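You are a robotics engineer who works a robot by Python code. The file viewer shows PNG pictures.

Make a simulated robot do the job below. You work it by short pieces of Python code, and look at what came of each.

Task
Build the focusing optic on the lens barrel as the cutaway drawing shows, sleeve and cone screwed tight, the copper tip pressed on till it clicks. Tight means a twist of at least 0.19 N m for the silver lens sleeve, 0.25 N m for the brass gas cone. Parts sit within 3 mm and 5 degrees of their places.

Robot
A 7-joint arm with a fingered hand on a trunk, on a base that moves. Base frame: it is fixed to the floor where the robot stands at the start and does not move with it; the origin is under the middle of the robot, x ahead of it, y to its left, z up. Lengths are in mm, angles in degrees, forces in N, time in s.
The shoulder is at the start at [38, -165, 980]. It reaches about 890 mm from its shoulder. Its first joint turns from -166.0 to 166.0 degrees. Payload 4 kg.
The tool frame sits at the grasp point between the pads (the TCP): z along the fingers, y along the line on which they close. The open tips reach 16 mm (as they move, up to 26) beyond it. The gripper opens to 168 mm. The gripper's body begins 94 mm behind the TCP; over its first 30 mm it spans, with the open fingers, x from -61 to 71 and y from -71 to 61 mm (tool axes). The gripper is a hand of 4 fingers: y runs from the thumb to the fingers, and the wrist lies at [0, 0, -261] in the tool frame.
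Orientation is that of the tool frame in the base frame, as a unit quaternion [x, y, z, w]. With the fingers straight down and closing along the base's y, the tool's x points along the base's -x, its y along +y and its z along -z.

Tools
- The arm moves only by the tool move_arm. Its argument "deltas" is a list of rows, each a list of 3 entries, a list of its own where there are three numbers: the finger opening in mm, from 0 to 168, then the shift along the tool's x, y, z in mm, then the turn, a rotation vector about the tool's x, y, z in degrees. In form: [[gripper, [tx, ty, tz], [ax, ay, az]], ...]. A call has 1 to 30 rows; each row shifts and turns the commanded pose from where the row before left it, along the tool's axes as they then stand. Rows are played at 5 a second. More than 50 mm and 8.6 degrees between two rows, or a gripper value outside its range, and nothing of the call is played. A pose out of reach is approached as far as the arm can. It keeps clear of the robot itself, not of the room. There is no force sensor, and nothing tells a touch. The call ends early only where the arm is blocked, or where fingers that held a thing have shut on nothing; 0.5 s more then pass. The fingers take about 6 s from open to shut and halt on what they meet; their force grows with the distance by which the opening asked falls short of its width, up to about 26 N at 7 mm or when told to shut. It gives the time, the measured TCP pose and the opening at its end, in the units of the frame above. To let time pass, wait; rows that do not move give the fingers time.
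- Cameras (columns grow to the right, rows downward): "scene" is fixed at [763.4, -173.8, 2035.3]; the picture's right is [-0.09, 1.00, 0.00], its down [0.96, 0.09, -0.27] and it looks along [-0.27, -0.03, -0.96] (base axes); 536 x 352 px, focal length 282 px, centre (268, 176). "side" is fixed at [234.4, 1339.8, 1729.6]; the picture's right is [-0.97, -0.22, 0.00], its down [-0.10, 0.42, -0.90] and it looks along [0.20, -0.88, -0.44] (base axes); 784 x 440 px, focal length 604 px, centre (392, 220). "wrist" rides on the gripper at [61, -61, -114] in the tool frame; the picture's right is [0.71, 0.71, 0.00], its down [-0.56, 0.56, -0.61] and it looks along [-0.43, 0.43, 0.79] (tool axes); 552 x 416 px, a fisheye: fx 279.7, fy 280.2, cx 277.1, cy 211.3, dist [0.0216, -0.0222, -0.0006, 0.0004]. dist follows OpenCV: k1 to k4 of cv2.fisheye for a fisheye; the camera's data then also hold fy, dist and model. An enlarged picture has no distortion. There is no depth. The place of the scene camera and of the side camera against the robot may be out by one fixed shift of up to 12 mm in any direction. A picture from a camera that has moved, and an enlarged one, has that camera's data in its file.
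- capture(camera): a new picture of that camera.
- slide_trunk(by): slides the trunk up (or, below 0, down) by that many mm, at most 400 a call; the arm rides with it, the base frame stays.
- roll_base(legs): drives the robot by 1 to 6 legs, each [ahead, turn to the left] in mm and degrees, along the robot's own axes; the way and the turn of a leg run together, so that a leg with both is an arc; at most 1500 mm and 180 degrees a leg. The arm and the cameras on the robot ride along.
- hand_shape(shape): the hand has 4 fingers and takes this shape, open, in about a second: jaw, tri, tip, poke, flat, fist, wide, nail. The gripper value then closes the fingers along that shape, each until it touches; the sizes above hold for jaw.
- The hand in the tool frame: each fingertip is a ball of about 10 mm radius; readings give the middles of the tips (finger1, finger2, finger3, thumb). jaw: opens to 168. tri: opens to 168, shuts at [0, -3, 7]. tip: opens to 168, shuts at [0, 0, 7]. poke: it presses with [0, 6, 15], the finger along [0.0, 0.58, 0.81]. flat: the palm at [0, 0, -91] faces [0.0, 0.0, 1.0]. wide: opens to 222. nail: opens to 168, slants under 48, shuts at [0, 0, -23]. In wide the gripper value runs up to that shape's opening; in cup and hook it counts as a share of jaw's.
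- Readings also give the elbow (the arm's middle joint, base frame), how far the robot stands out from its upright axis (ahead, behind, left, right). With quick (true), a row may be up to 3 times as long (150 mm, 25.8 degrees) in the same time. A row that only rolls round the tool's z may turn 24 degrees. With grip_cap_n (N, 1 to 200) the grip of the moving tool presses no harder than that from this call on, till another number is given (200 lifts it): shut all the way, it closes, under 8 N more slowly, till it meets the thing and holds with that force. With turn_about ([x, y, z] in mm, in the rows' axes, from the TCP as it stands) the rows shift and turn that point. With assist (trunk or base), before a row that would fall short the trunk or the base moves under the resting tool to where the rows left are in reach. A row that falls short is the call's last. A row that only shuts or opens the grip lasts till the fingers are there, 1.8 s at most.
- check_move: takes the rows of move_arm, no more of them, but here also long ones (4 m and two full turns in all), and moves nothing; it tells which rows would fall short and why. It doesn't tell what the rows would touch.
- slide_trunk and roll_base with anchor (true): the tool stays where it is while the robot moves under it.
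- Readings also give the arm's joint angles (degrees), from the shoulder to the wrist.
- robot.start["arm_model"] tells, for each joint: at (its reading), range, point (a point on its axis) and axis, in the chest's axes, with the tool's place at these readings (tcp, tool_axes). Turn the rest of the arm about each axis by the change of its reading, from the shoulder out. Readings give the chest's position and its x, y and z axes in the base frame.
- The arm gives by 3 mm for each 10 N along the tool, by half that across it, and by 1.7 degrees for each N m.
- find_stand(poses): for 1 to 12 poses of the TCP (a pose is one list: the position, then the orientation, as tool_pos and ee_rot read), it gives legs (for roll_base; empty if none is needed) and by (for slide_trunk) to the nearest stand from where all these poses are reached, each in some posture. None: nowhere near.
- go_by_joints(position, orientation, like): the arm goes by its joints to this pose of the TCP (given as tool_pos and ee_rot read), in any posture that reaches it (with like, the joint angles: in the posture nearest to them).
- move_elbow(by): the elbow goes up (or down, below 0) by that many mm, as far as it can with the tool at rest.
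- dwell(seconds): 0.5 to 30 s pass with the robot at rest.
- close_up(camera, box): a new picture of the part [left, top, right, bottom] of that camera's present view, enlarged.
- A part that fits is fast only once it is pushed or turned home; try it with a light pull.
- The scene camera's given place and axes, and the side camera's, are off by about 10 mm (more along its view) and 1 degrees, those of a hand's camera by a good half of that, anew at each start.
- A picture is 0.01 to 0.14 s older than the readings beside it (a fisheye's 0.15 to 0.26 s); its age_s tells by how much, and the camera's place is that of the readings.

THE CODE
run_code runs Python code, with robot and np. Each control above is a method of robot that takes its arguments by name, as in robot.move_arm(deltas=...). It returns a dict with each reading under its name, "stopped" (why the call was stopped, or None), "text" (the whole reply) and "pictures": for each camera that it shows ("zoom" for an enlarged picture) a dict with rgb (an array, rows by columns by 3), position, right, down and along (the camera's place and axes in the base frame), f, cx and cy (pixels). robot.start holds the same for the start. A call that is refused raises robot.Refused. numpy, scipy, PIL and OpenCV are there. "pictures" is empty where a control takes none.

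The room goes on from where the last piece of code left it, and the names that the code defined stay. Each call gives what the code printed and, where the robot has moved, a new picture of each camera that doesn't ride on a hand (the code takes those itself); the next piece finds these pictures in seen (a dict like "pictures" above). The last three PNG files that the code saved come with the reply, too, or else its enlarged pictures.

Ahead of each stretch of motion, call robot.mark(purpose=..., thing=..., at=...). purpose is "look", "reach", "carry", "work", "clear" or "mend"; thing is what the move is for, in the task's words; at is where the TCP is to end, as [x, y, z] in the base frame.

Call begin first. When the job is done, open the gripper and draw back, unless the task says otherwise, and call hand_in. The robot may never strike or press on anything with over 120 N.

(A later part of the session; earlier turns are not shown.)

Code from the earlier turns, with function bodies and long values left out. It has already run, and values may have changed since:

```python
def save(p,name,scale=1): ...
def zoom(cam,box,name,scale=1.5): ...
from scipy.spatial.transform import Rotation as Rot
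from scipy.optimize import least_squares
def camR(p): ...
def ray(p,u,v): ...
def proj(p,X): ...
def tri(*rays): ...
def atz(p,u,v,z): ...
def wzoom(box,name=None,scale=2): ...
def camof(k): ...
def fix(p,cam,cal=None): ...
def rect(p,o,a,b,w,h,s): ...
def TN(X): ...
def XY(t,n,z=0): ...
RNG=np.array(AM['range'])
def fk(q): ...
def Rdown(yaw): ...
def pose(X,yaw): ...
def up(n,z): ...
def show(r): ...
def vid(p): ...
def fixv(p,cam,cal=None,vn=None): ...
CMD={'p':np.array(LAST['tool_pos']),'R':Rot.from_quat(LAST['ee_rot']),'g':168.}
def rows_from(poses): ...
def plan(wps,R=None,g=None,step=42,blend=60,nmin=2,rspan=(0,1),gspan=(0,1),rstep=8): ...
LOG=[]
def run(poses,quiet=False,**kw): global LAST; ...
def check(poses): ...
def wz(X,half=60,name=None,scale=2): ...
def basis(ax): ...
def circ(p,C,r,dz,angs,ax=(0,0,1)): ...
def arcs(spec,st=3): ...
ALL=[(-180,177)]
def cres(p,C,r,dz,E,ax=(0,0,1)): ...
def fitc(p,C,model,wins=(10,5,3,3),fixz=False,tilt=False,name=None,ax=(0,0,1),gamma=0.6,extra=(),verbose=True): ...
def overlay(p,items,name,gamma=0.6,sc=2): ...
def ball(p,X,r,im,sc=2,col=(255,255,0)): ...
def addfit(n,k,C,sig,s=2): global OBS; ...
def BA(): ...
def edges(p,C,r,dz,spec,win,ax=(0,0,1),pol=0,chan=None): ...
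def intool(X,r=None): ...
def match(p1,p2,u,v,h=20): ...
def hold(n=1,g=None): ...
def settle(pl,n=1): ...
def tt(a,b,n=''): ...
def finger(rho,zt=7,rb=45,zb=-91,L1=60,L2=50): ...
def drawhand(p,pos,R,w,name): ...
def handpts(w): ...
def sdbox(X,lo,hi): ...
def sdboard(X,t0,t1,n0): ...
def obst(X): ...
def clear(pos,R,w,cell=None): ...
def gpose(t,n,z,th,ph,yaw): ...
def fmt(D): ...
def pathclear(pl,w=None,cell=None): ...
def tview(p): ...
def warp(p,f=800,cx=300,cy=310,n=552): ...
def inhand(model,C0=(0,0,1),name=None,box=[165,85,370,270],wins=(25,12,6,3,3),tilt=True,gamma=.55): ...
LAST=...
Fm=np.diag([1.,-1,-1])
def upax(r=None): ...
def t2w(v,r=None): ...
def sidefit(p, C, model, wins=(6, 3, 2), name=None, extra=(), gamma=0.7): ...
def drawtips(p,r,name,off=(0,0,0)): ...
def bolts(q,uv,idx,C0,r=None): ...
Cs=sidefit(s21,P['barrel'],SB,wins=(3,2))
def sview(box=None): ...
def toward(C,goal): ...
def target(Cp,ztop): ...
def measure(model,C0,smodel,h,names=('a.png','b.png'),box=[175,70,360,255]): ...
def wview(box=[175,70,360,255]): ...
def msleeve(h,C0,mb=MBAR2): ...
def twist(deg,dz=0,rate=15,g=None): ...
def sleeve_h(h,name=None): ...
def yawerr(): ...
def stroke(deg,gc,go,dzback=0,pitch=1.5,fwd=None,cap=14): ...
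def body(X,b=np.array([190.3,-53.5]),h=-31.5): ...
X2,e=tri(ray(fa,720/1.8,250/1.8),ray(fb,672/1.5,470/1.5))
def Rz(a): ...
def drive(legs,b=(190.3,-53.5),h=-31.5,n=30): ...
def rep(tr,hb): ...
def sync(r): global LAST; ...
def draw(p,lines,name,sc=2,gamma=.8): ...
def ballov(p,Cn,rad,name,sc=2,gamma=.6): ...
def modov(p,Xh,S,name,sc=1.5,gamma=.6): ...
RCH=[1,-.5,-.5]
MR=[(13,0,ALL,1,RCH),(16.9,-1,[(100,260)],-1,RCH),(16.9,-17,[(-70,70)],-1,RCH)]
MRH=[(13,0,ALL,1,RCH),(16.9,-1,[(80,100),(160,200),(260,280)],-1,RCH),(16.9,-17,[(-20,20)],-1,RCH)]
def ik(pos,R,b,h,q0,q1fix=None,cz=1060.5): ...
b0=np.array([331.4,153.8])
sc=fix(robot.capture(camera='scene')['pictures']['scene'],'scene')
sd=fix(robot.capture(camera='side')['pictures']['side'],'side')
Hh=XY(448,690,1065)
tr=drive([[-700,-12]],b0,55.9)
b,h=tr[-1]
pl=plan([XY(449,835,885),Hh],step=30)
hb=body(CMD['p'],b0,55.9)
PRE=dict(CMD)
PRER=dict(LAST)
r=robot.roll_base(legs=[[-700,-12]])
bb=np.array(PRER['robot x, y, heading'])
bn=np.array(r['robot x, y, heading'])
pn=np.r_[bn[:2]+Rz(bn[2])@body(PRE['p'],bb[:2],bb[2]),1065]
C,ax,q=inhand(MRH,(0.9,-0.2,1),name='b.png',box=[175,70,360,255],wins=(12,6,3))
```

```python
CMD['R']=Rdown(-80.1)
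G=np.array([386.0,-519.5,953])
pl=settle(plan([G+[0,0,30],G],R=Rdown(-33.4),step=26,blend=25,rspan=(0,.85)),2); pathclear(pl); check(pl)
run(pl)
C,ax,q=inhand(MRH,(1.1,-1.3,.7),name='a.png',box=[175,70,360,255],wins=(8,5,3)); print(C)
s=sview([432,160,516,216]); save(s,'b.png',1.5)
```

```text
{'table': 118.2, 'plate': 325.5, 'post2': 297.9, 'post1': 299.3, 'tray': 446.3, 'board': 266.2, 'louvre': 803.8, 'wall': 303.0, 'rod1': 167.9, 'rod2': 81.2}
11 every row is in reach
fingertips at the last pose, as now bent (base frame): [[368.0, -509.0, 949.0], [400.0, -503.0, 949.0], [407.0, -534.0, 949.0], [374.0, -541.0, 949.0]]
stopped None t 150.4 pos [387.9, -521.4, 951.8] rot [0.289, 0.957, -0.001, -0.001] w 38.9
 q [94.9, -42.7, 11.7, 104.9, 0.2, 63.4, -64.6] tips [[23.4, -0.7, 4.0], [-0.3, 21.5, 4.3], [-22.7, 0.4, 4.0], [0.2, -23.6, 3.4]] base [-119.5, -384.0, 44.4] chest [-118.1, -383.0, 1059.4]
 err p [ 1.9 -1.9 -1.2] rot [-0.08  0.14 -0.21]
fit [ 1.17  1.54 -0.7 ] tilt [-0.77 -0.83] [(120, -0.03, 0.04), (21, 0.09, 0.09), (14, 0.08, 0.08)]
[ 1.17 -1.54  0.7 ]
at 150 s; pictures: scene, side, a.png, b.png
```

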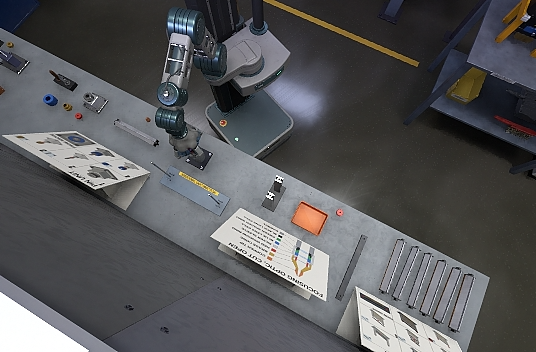

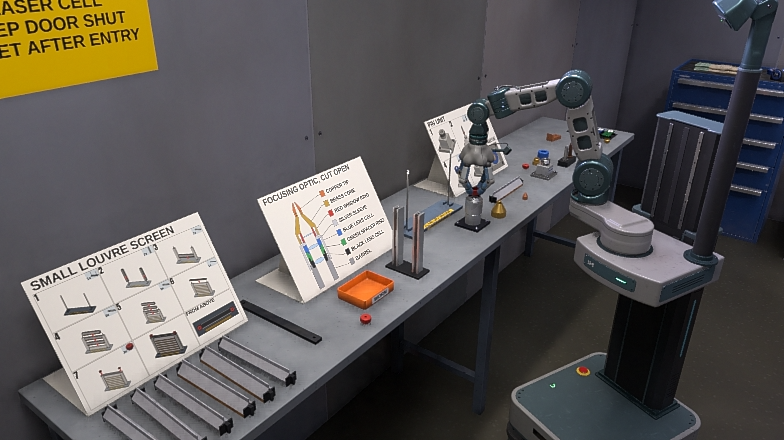

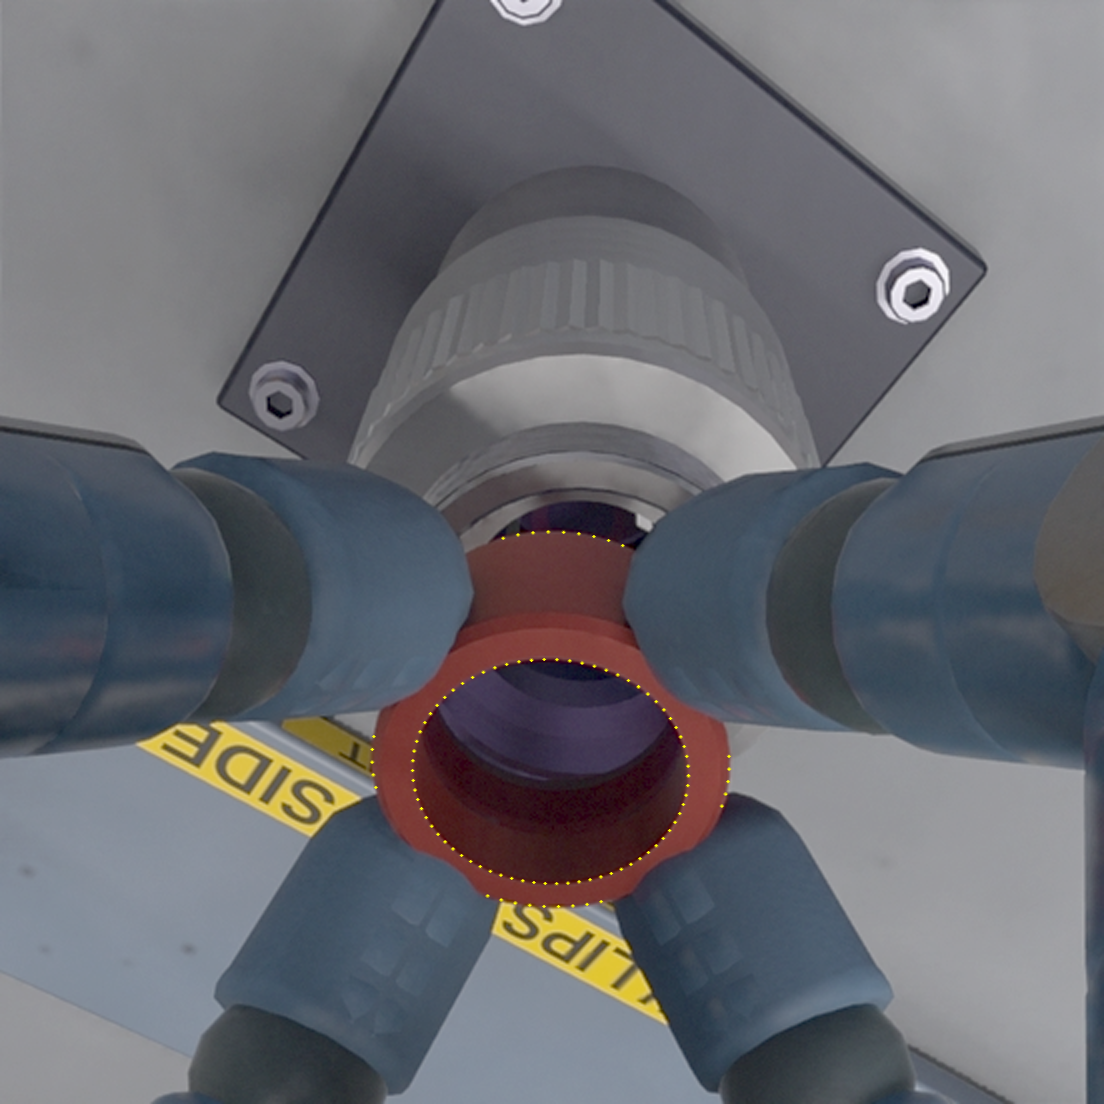

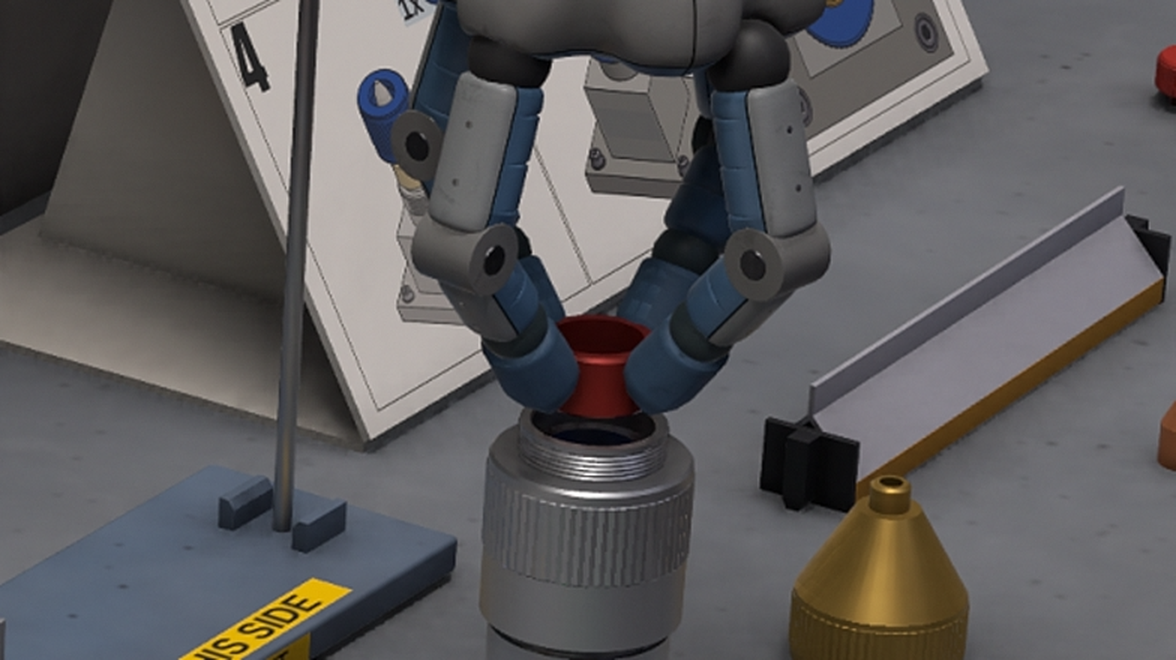

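```python
MSN=[(27.75,-10,[(-42,42)],0),(28.55,-58,[(-42,42)],-1),(17.25,0,[(-25,25)],0),(26,-97.8,[(-42,42)],-1)]
SR=[(16.9,-17,[(-42,42)],-1,RCH),(16.6,-0.5,[(135,225)],-1,RCH),(13,0,[(-45,45)],1,[1,0,0])]
SBOX2=[448,178,504,214]
NK=Cs+[0,0,50.28]
def mred(gap):
    C,ax,q=inhand(MRH,(1.1,-1.3,.7),box=[175,70,360,255],wins=(8,5,3))
    s=sview(SBOX2); Cp=sidefit(s,NK+[0,0,18+gap],SR,wins=(14,7,4,3),name='b.png',extra=[(NK,(0,0,1),[(17.25,0,ALL),(20.8,-0.3,ALL),(28.6,-11,[(-120,120)])])])
    Cb=Fm@C-ax/np.linalg.norm(ax)*18
    g=Cp[2]-18-NK[2]
    Cn,_=fitc(q,Cb-upax()*g,MSN[:2]+MSN[3:],ax=upax(),wins=(14,8,4),fixz=True,verbose=False)
    Cn,_=fitc(q,Cn,MSN,ax=upax(),wins=(4,3),fixz=True,name='a.png',extra=[(Fm@C,ax,MRH)],gamma=.75)
    Cn2,ax2=fitc(q,Cn,MSN,ax=upax(),wins=(3,),fixz=True,tilt=True)
    print('part',C,'tilt',np.degrees(t2w(ax/np.linalg.norm(ax))[:2]),'sleeve tilt',np.degrees(t2w(ax2/np.linalg.norm(ax2))[:2]))
    print('side',NK-Cp+[0,0,18],'wrist',t2w(Cn-Cb),'wrist free tilt',t2w(Cn2-Cb))
    return C,ax,q
C,ax,q=mred(8)
```

```text
fit [ 1.18  1.55 -0.68] tilt [-0.81 -0.81] [(120, -0.03, 0.05), (21, 0.08, 0.1), (14, 0.08, 0.08)]
side fit [ 386.16 -519.42  951.25] 0.81
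fit [  3.06  -0.01 -26.03] tilt [0.08 0.14] [(29, -0.06, 0.06), (29, 0.45, 0.45), (17, 0.49, 0.49), (10, -0.71, 0.71)]
fit [  3.01  -0.04 -26.03] tilt [-0.42 -0.18] [(29, -0.02, 0.02), (29, 0.01, 0.03), (17, 0.63, 0.63), (10, -1.49, 1.49)]
part [ 1.18 -1.55  0.68] tilt [1.26 0.3 ] sleeve tilt [ 0.6 -0. ]
side [-0.87 -0.07 -7.35] wrist [-0.36  2.4  -7.35] wrist free tilt [-0.31  2.4  -7.35]
at 150 s; pictures: b.png, a.png
```

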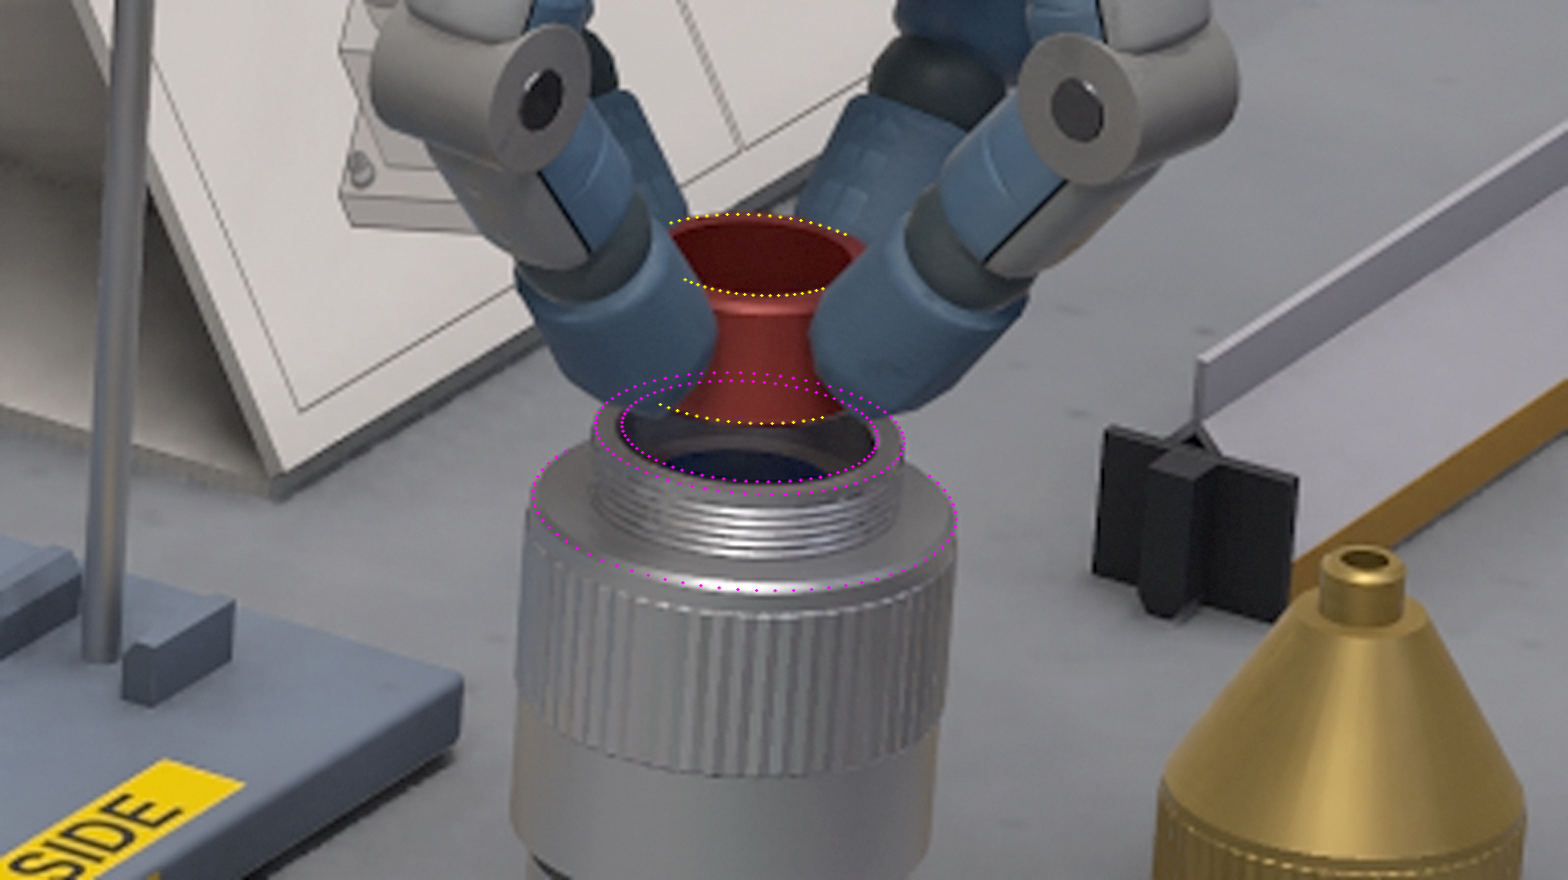

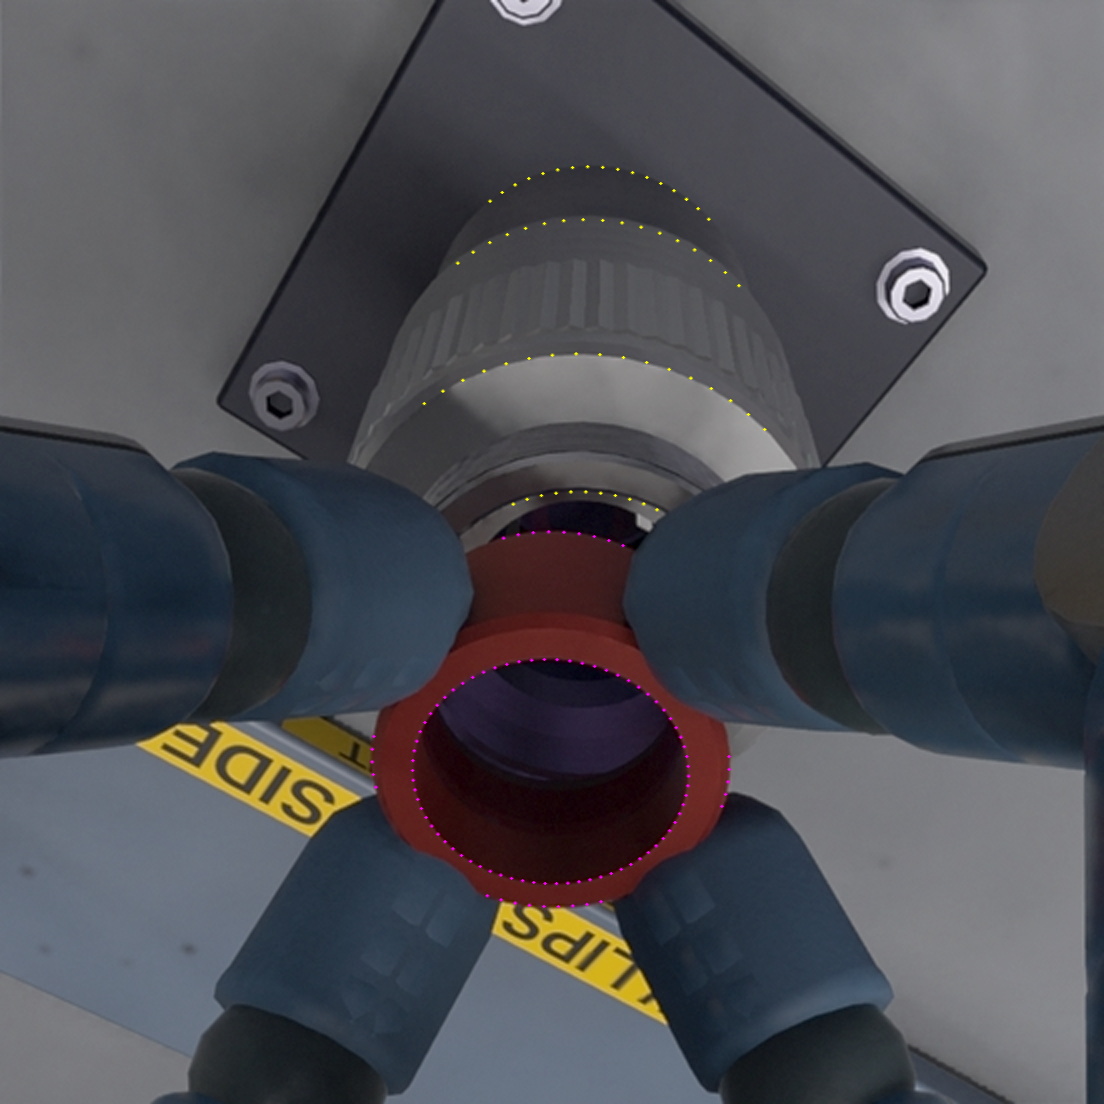

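```python
run(settle(plan([CMD['p']+[-0.7,2.35,-3.8]],step=3),2))
C,ax,q=mred(2.5)
```

```text
stopped None t 151.8 pos [386.3, -517.7, 948.4] rot [0.289, 0.957, -0.001, -0.001] w 39.5
 q [94.8, -43.0, 11.6, 105.7, 0.2, 62.7, -64.2] tips [[23.4, -0.7, 4.0], [-0.3, 21.5, 4.3], [-22.7, 0.4, 4.0], [0.2, -23.6, 3.4]] base [-119.5, -384.0, 44.4] chest [-118.1, -383.0, 1059.4]
 err p [ 1.   -0.55 -0.8 ] rot [-0.08  0.14 -0.21]
fit [ 1.16  1.52 -0.69] tilt [-0.76 -0.91] [(120, -0.03, 0.04), (23, 0.07, 0.07), (14, 0.08, 0.08)]
side fit [ 385.42 -519.48  946.77] 0.77
fit [  0.67   2.3  -21.56] tilt [0.08 0.14] [(29, -0.04, 0.04), (28, 0.38, 0.38), (5, 0.31, 0.31), (6, -0.42, 0.42)]
fit [  0.62   2.29 -21.56] tilt [-0.36 -0.12] [(29, -0.01, 0.02), (28, 0.01, 0.03), (5, 0.4, 0.4), (6, -1.04, 1.04)]
part [ 1.16 -1.52  0.69] tilt [1.28 0.42] sleeve tilt [ 0.51 -0.02]
side [-0.13 -0.01 -2.87] wrist [ 0.33 -0.81 -2.87] wrist free tilt [ 0.37 -0.83 -2.87]
at 152 s; pictures: scene, side, b.png, a.png
```

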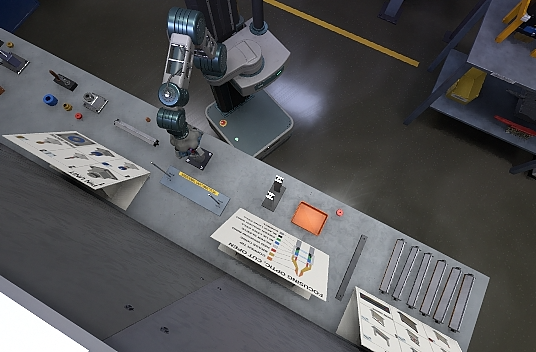

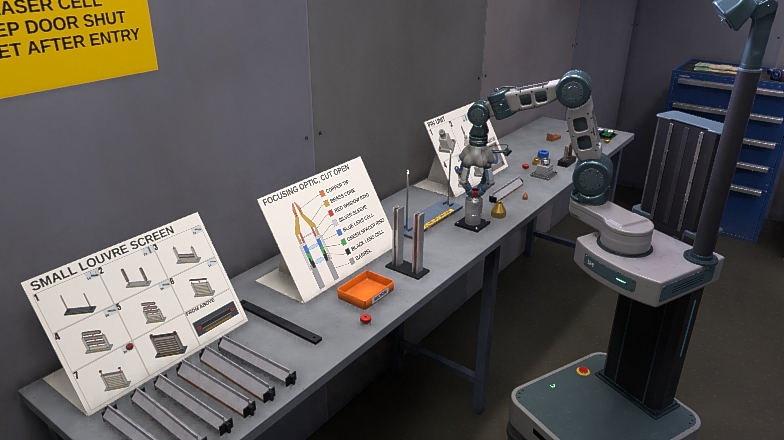

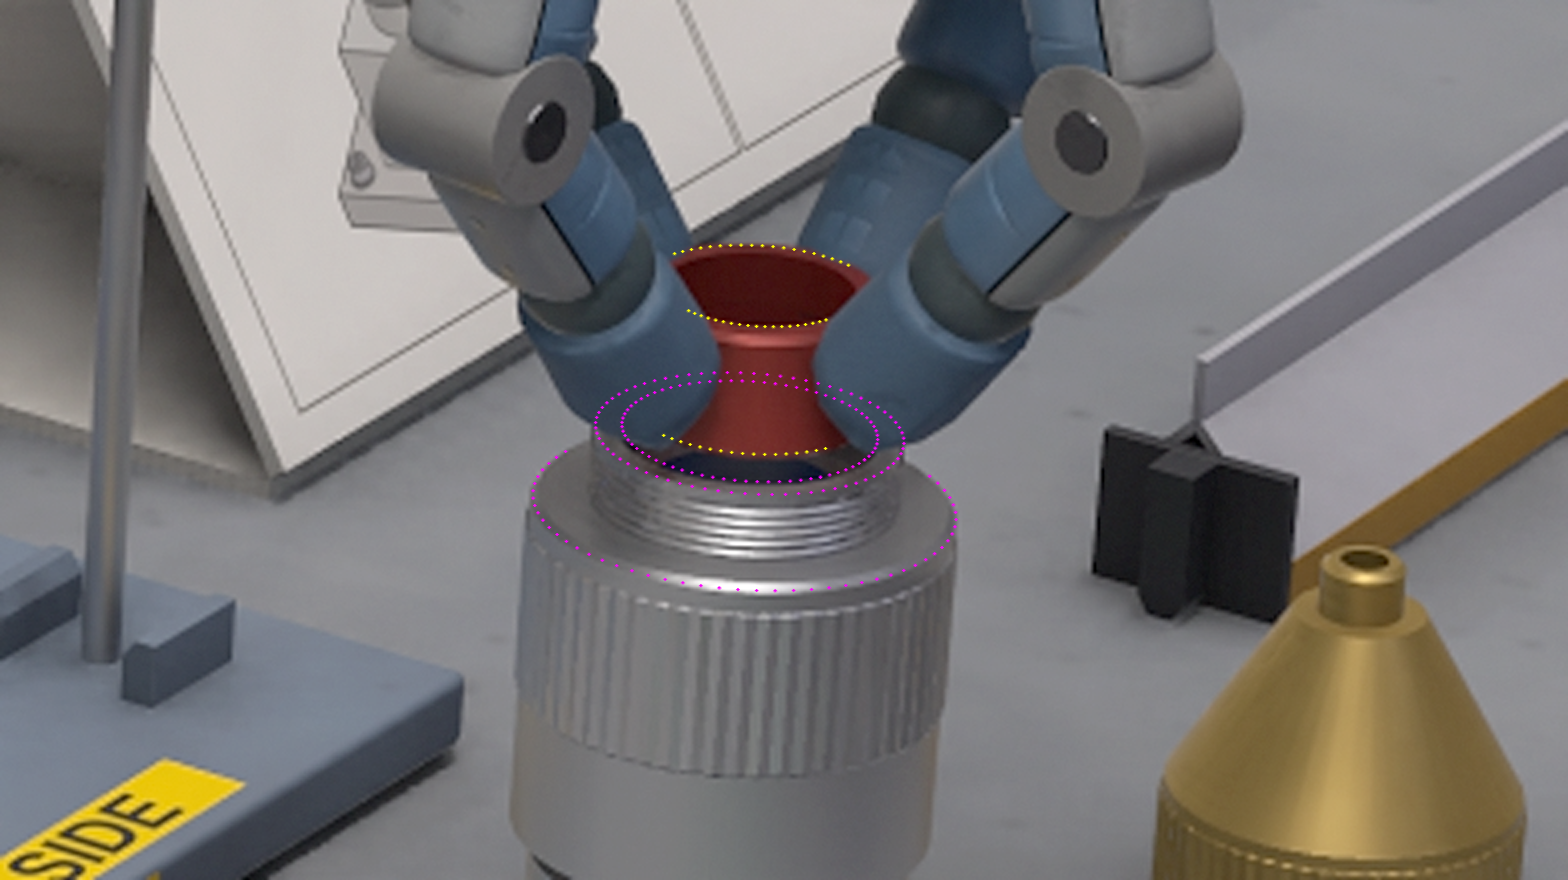

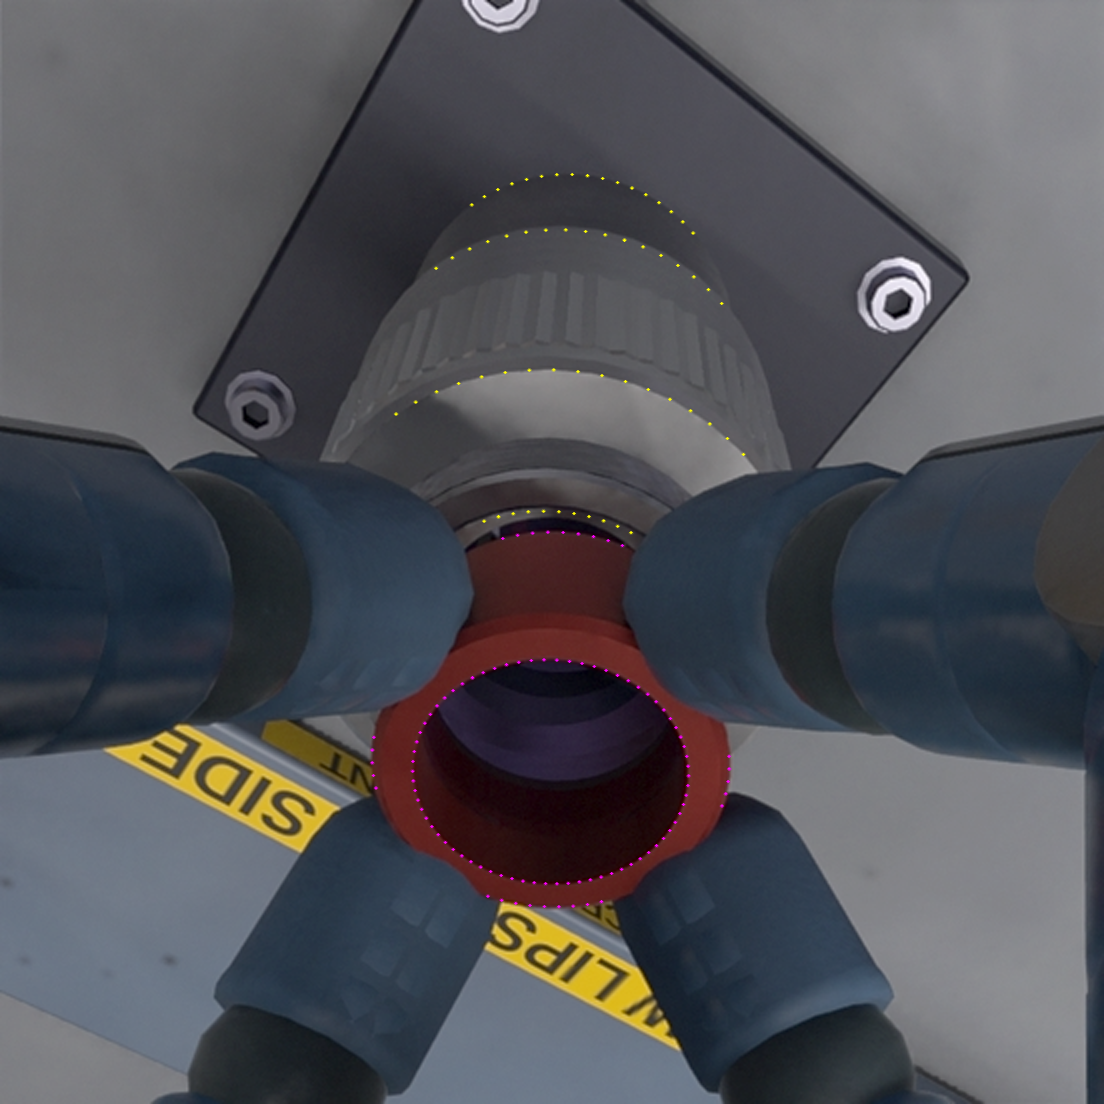

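```python
p0=CMD['p'].copy(); R_=CMD['R']
pl=[(p0+d,R_,24) for d in np.array([[.25,-.65,-1.2],[.25,-.65,-3],[.25,-.65,-5],[.25,-.65,-6.8],[.25,-.65,-7.9],[.25,-.65,-7.9]])]
run(pl)
SR2=SR[1:]
def mred2(gap):
    C,ax,q=inhand(MRH[:2],(1.1,-1.3,.7),box=[175,70,360,255],wins=(8,5,3),name='a.png',gamma=.8)
    s=sview(SBOX2); Cp=sidefit(s,NK+[0,0,18+gap],SR2,wins=(12,7,4,3),name='b.png')
    print('part',C,'tilt',np.degrees(t2w(ax/np.linalg.norm(ax))[:2]),'side',Cp-NK); return C,ax,q
C,ax,q=mred2(-4.7)
```

```text
stopped None t 153.6 pos [387.0, -519.2, 942.6] rot [0.288, 0.958, 0.0, 0.0] w 39.2
 q [94.9, -42.9, 12.4, 106.2, 0.1, 61.5, -64.4] tips [[23.4, -0.7, 4.0], [-0.3, 21.5, 4.3], [-22.0, -0.3, 4.1], [0.2, -23.6, 3.4]] base [-119.4, -384.0, 44.5] chest [-118.2, -382.8, 1059.4]
 err p [ 1.45 -1.4   1.3 ] rot [ 0.    0.   -0.06]
fit [ 0.84  1.12 -1.41] tilt [-0.2  -0.42] [(120, -0.01, 0.01), (27, 0.17, 0.17)]
side fit [ 385.93 -519.44  940.3 ] 0.31
part [ 0.84 -1.12  1.41] tilt [0.4  0.24] side [ 0.65  0.05 14.4 ]
at 154 s; pictures: scene, side, a.png, b.png
```

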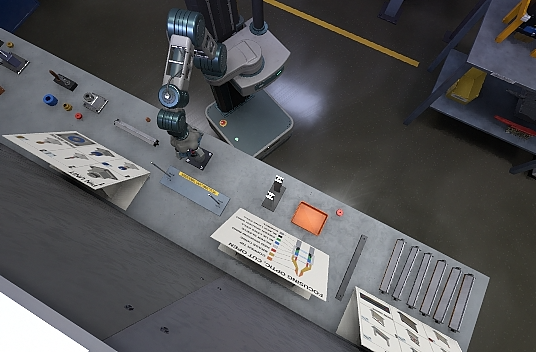

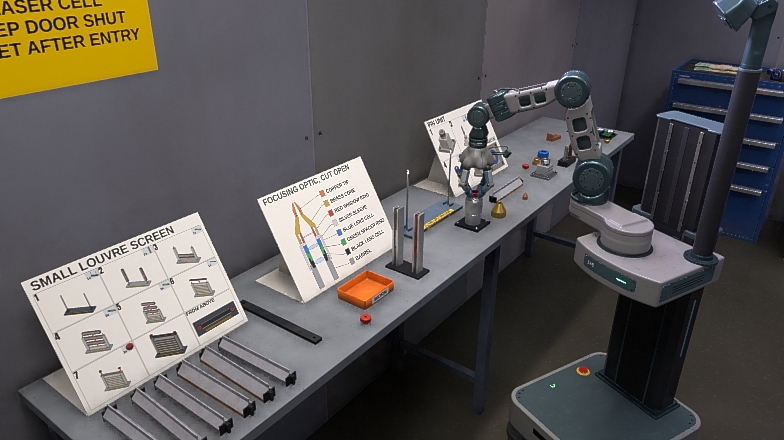

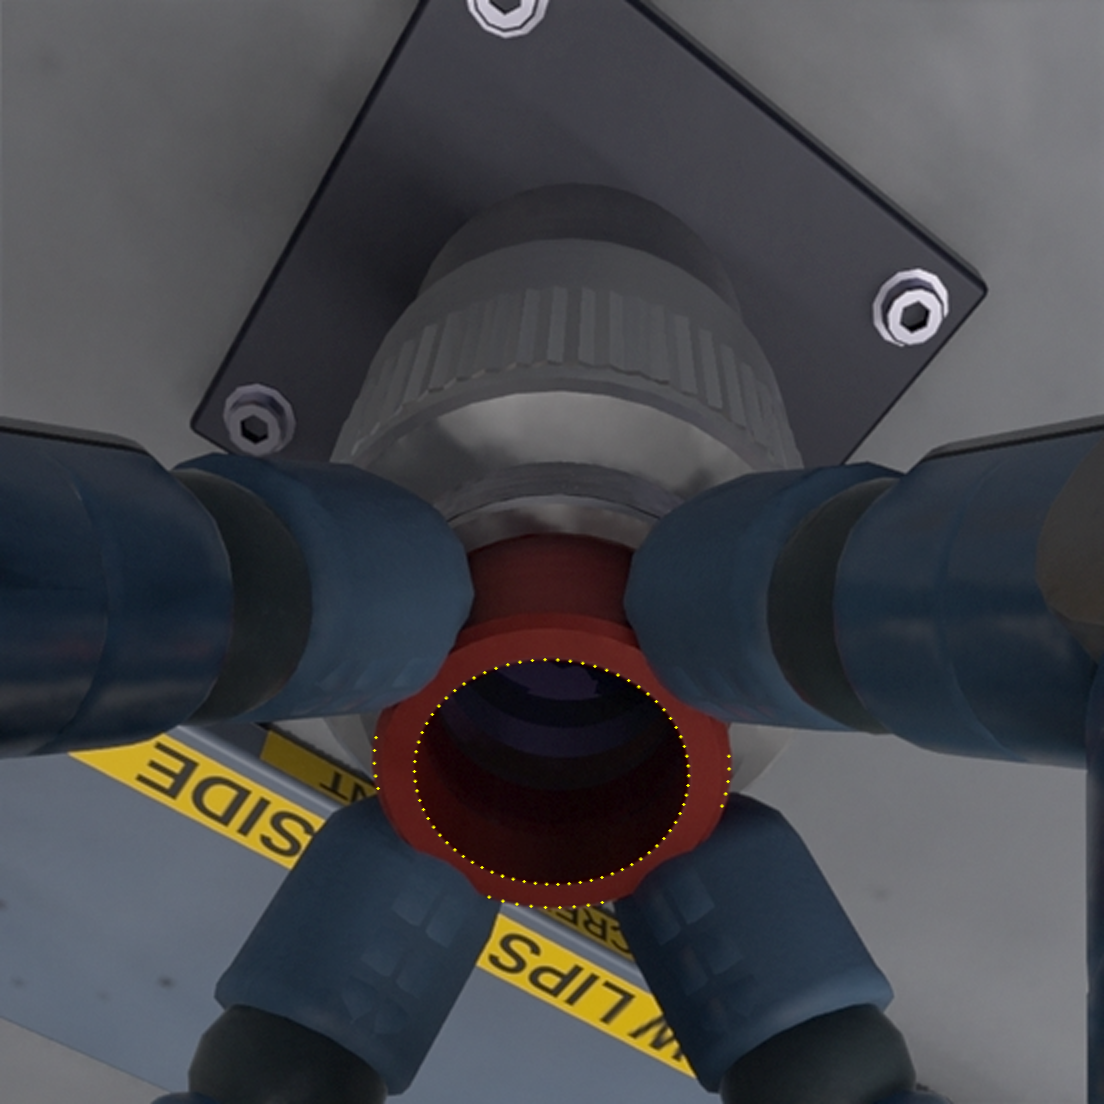

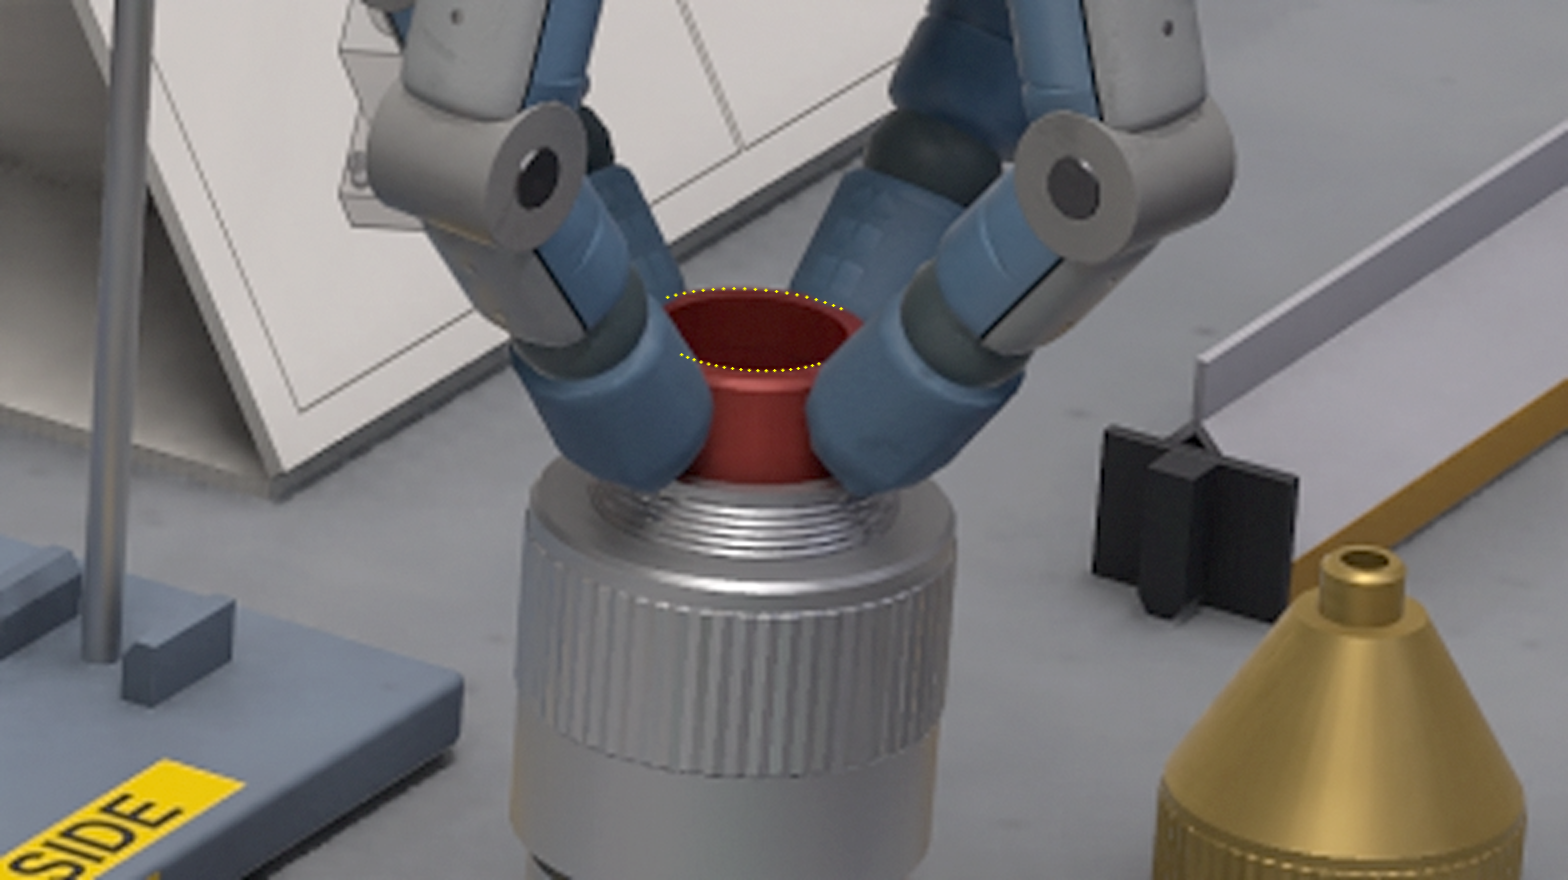

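```python
REDCMD=CMD['p'].copy(); print(REDCMD)
robot.mark(purpose='clear',thing='red window ring',at=(REDCMD+[0,0,3]).tolist())
p0=CMD['p'].copy()
run([(p0+[0,0,.8],R_,32),(p0+[0,0,2],R_,40),(p0+[0,0,3],R_,48),(p0+[0,0,3],R_,56)])
C,ax,q=mred2(-8)
```

```text
[ 385.55 -517.8   941.3 ]
stopped None t 154.9 pos [388.4, -519.7, 943.5] rot [0.29, 0.957, -0.001, -0.001] w 56.3
 q [94.8, -42.8, 12.1, 106.0, 0.2, 61.9, -64.4] tips [[36.3, 0.0, 6.1], [0.6, 36.4, 5.8], [-36.3, -0.9, 5.5], [-0.6, -35.8, 6.3]] base [-119.5, -384.0, 44.4] chest [-118.1, -383.0, 1059.4]
 err p [ 2.85 -1.9  -0.8 ] rot [-0.08  0.14 -0.32]
fit [4.63 4.47 1.72] tilt [10.29 -3.04] [(76, -0.03, 0.06), (16, 0.17, 0.21)]
side fit [ 385.36 -519.48  935.89] 0.18
part [ 4.63 -4.47 -1.72] tilt [-6.61  8.17] side [0.07 0.01 9.99]
at 155 s; pictures: scene, side, a.png, b.png
```

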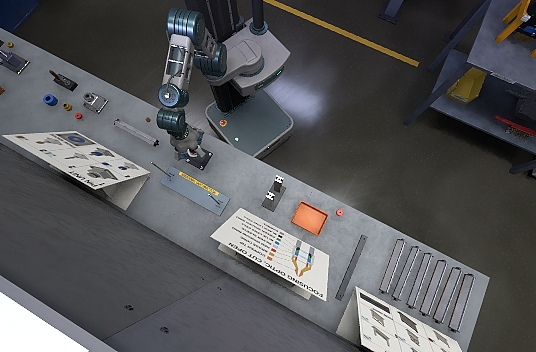

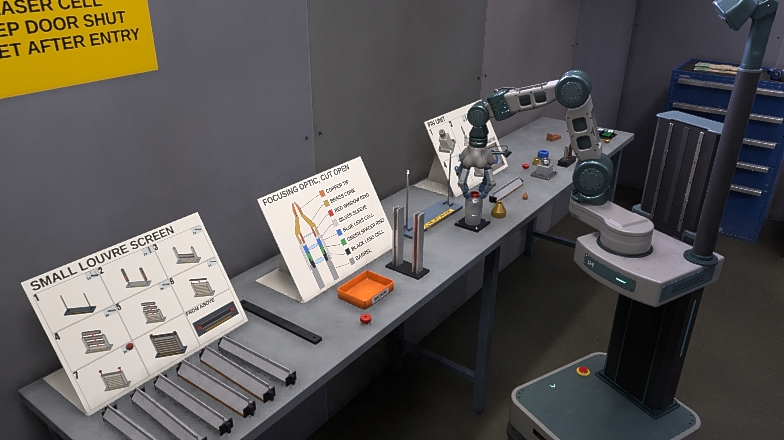

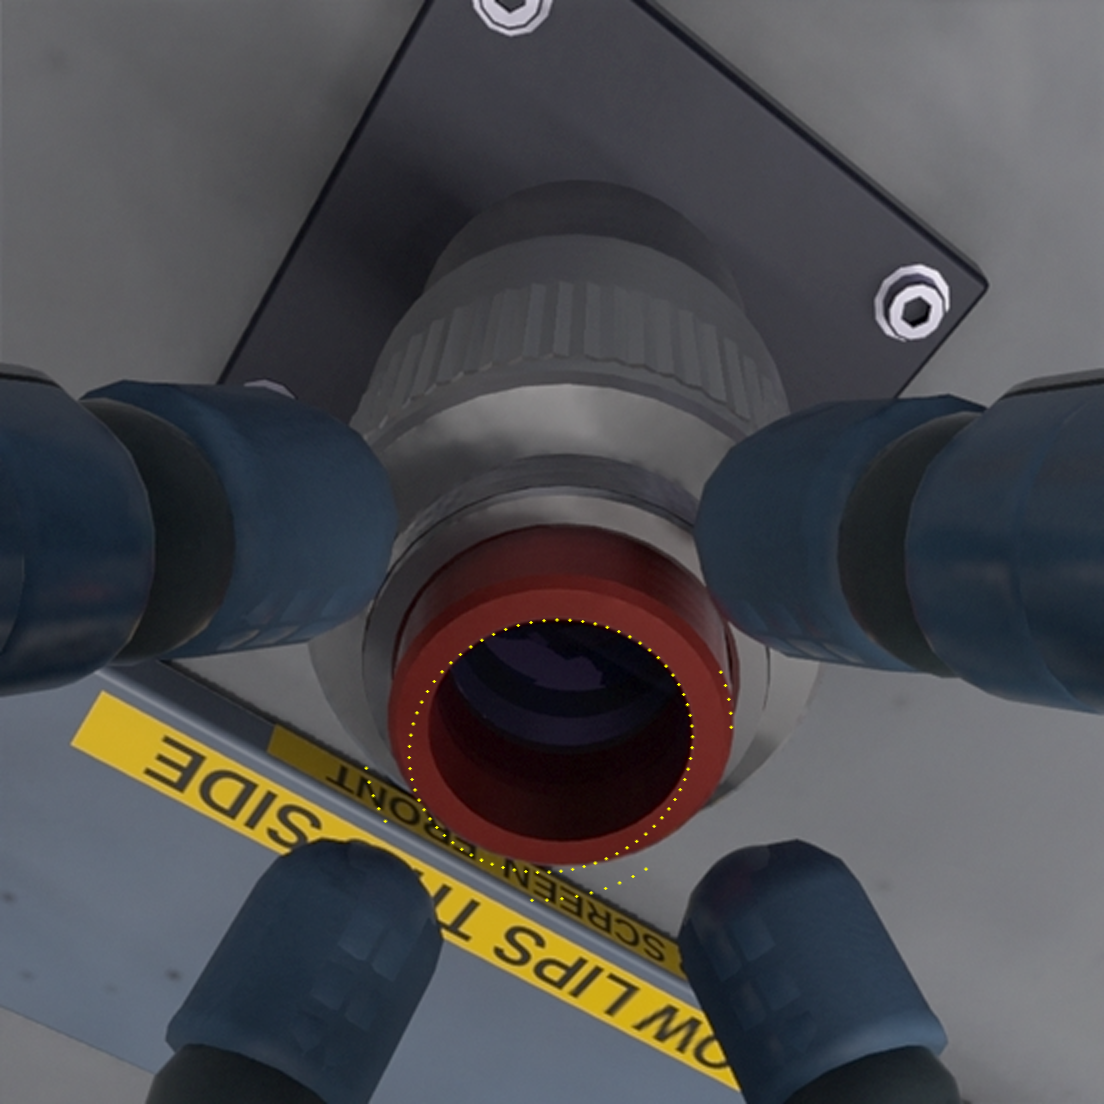

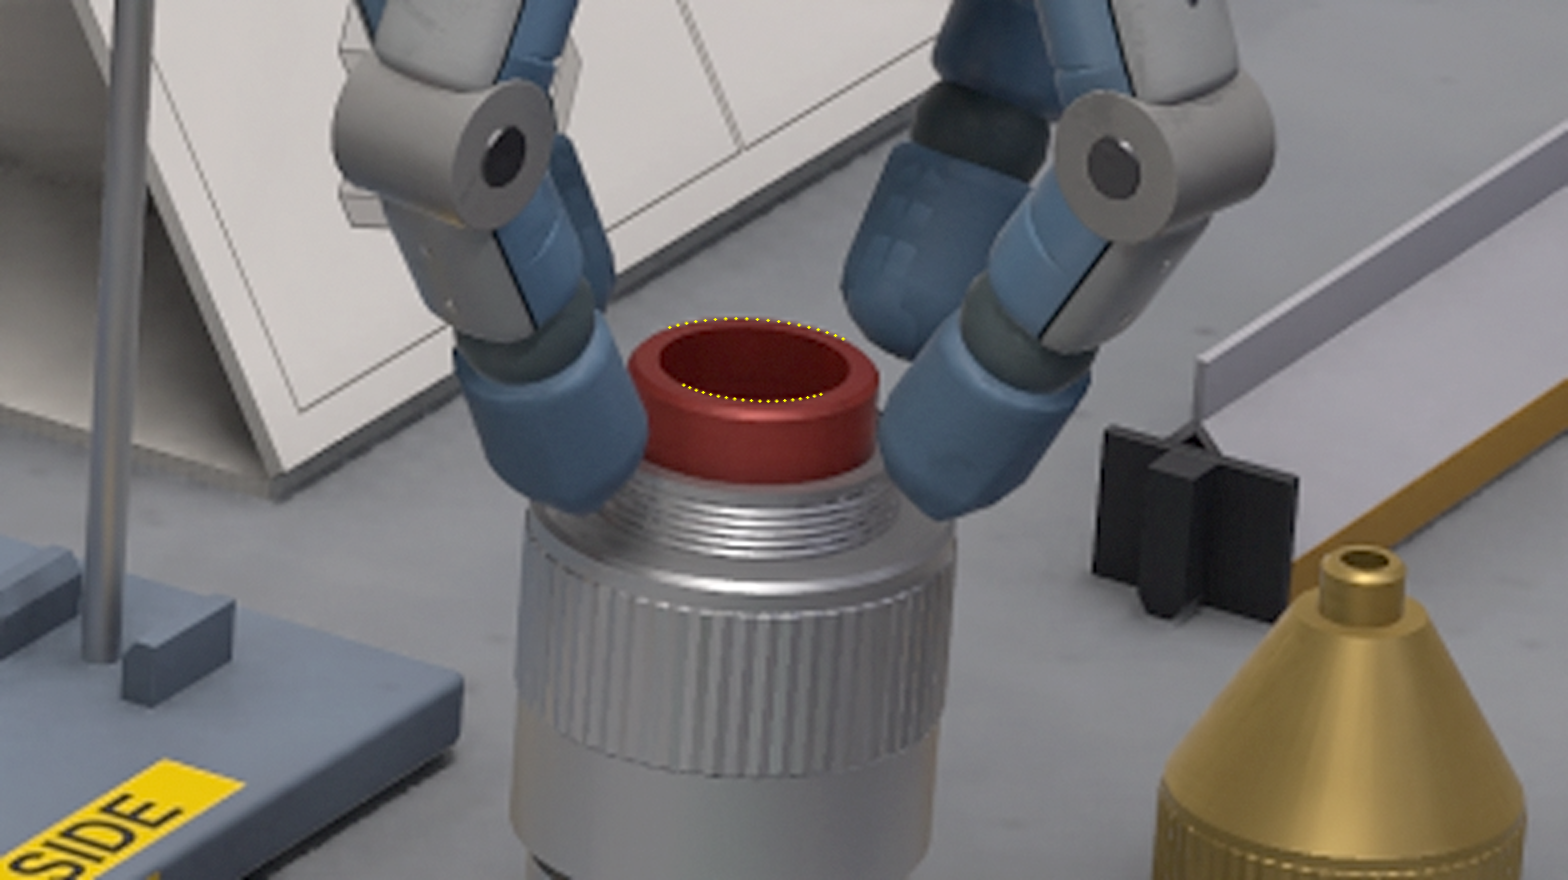

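```python
Cr,axr=fitc(q,[1,0.5,-8],MR[:2],wins=(20,10,5,3),ax=upax()); AXCMD=toward(Fm@Cr,[0,0,0]); print('axis in CMD frame (ring top)',AXCMD)
robot.mark(purpose='reach',thing='brass gas cone',at=[305.0,-616.2,839.5])
Hc=np.array([304.0,-614.5,897])
pl=settle(plan([CMD['p']+[0,0,36],np.r_[Hc[:2]+[8,10],978],Hc],R=Rdown(-8),g=66,step=30,blend=35,rspan=(.15,.9)),2); pathclear(pl); check(pl)
def cylclear(pl,c,r,ztop):
    o=[]
    for p,R,g in pl:
        S=handpts(g); X=p+R.apply(S[:,:3]); qq=np.c_[np.hypot(X[:,0]-c[0],X[:,1]-c[1])-r,X[:,2]-ztop]
        o.append(round(float((np.linalg.norm(np.maximum(qq,0),axis=1)+np.minimum(qq.max(1),0)-S[:,3]).min()),1))
    return o
print(cylclear(pl,AXCMD,17,936.5),cylclear(pl,AXCMD,29,916.5),cylclear([(np.r_[Hc[:2],839],Rdown(-8),66)],AXCMD,29,916.5),cylclear([(np.r_[Hc[:2],839],Rdown(-8),66)],AXCMD,66,828))
print(np.array([p for p,_,_ in pl]))
```

```text
fit [ 1.36  0.72 -8.56] tilt [0.08 0.14] [(120, -0.01, 0.02), (54, 0.06, 0.11)]
axis in CMD frame (ring top) [ 384.02 -517.65  935.74]
{'table': 62.2, 'plate': 317.9, 'post2': 285.2, 'post1': 286.9, 'tray': 436.5, 'board': 257.9, 'louvre': 792.3, 'wall': 292.8, 'rod1': 159.6, 'rod2': 67.9}
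11 every row is in reach
fingertips at the last pose, as now bent (base frame): [[270.0, -611.0, 891.0], [311.0, -580.0, 891.0], [341.0, -621.0, 891.0], [301.0, -652.0, 891.0]]
[13.6, 25.3, 26.5, 29.0, 45.0, 51.7, 47.8, 45.0, 45.2, 45.2, 45.2] [24.1, 43.0, 46.5, 46.0, 51.2, 50.3, 44.7, 41.4, 38.0, 38.0, 38.0] [33.2] [15.7]
[[ 385.55 -517.8   956.27]
 [ 379.28 -525.19  976.03]
 [ 360.2  -547.68  979.51]
 [ 340.84 -570.5   978.9 ]
 [ 321.87 -592.89  974.55]
 [ 309.9  -607.16  952.3 ]
 [ 306.74 -611.08  924.72]
 [ 304.91 -613.36  906.24]
 [ 304.   -614.5   897.  ]
 [ 304.   -614.5   897.  ]
 [ 304.   -614.5   897.  ]]
at 155 s; pictures: scene, side
```

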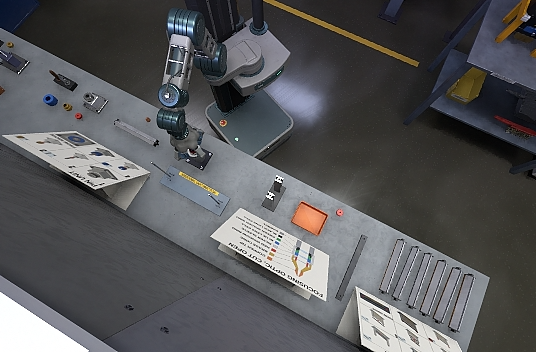

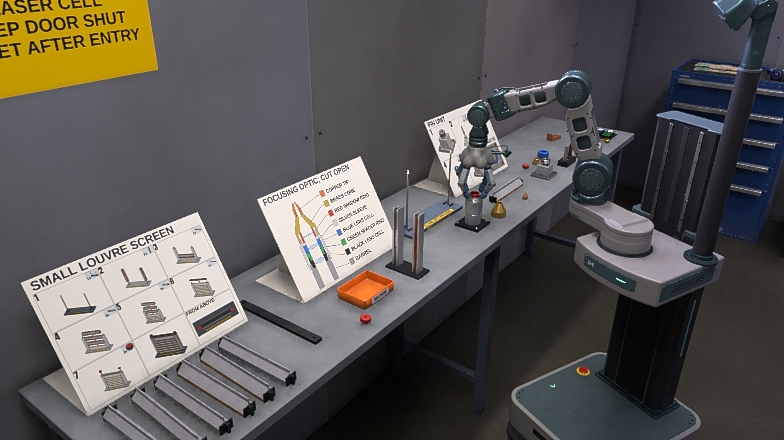

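```python
Hc=np.array([304.0,-614.5,866])
e=[(np.r_[Hc[:2],839],Rdown(-33.4),66)]; c1,c2=cylclear(e,AXCMD,29,916.5)[0],cylclear(e,AXCMD,66,828)[0]; print(c1,c2); assert c1>15 and c2>8
pl=settle(plan([CMD['p']+[0,0,33],np.r_[Hc[:2]+[4,5],974],Hc],g=66,step=30,blend=35),2); print(cylclear(pl,AXCMD,17,936.5),cylclear(pl,AXCMD,29,916.5)); check(pl)
run(pl)
q=wview([175,70,370,275])
MC=[(3.3,0,ALL,1),(5.8,-0.7,[(100,260)],0),(9.5,-8,[(-110,110)],0),(25.5,-35,[(-110,110)],0),(25.5,-55,[(-50,50)],0)]
overlay(q,[([0,0,8],upax(),MC)],'a.png',.8)
```

```text
14.9 7.5
Traceback (most recent call last):
  File "code98", line 2, in <module>
    e=[(np.r_[Hc[:2],839],Rdown(-33.4),66)]; c1,c2=cylclear(e,AXCMD,29,916.5)[0],cylclear(e,AXCMD,66,828)[0]; print(c1,c2); assert c1>15 and c2>8
                                                                                                                                   ^^^^^^^^^^^^^^
AssertionError
at 155 s; pictures: none, as the robot has not moved
```

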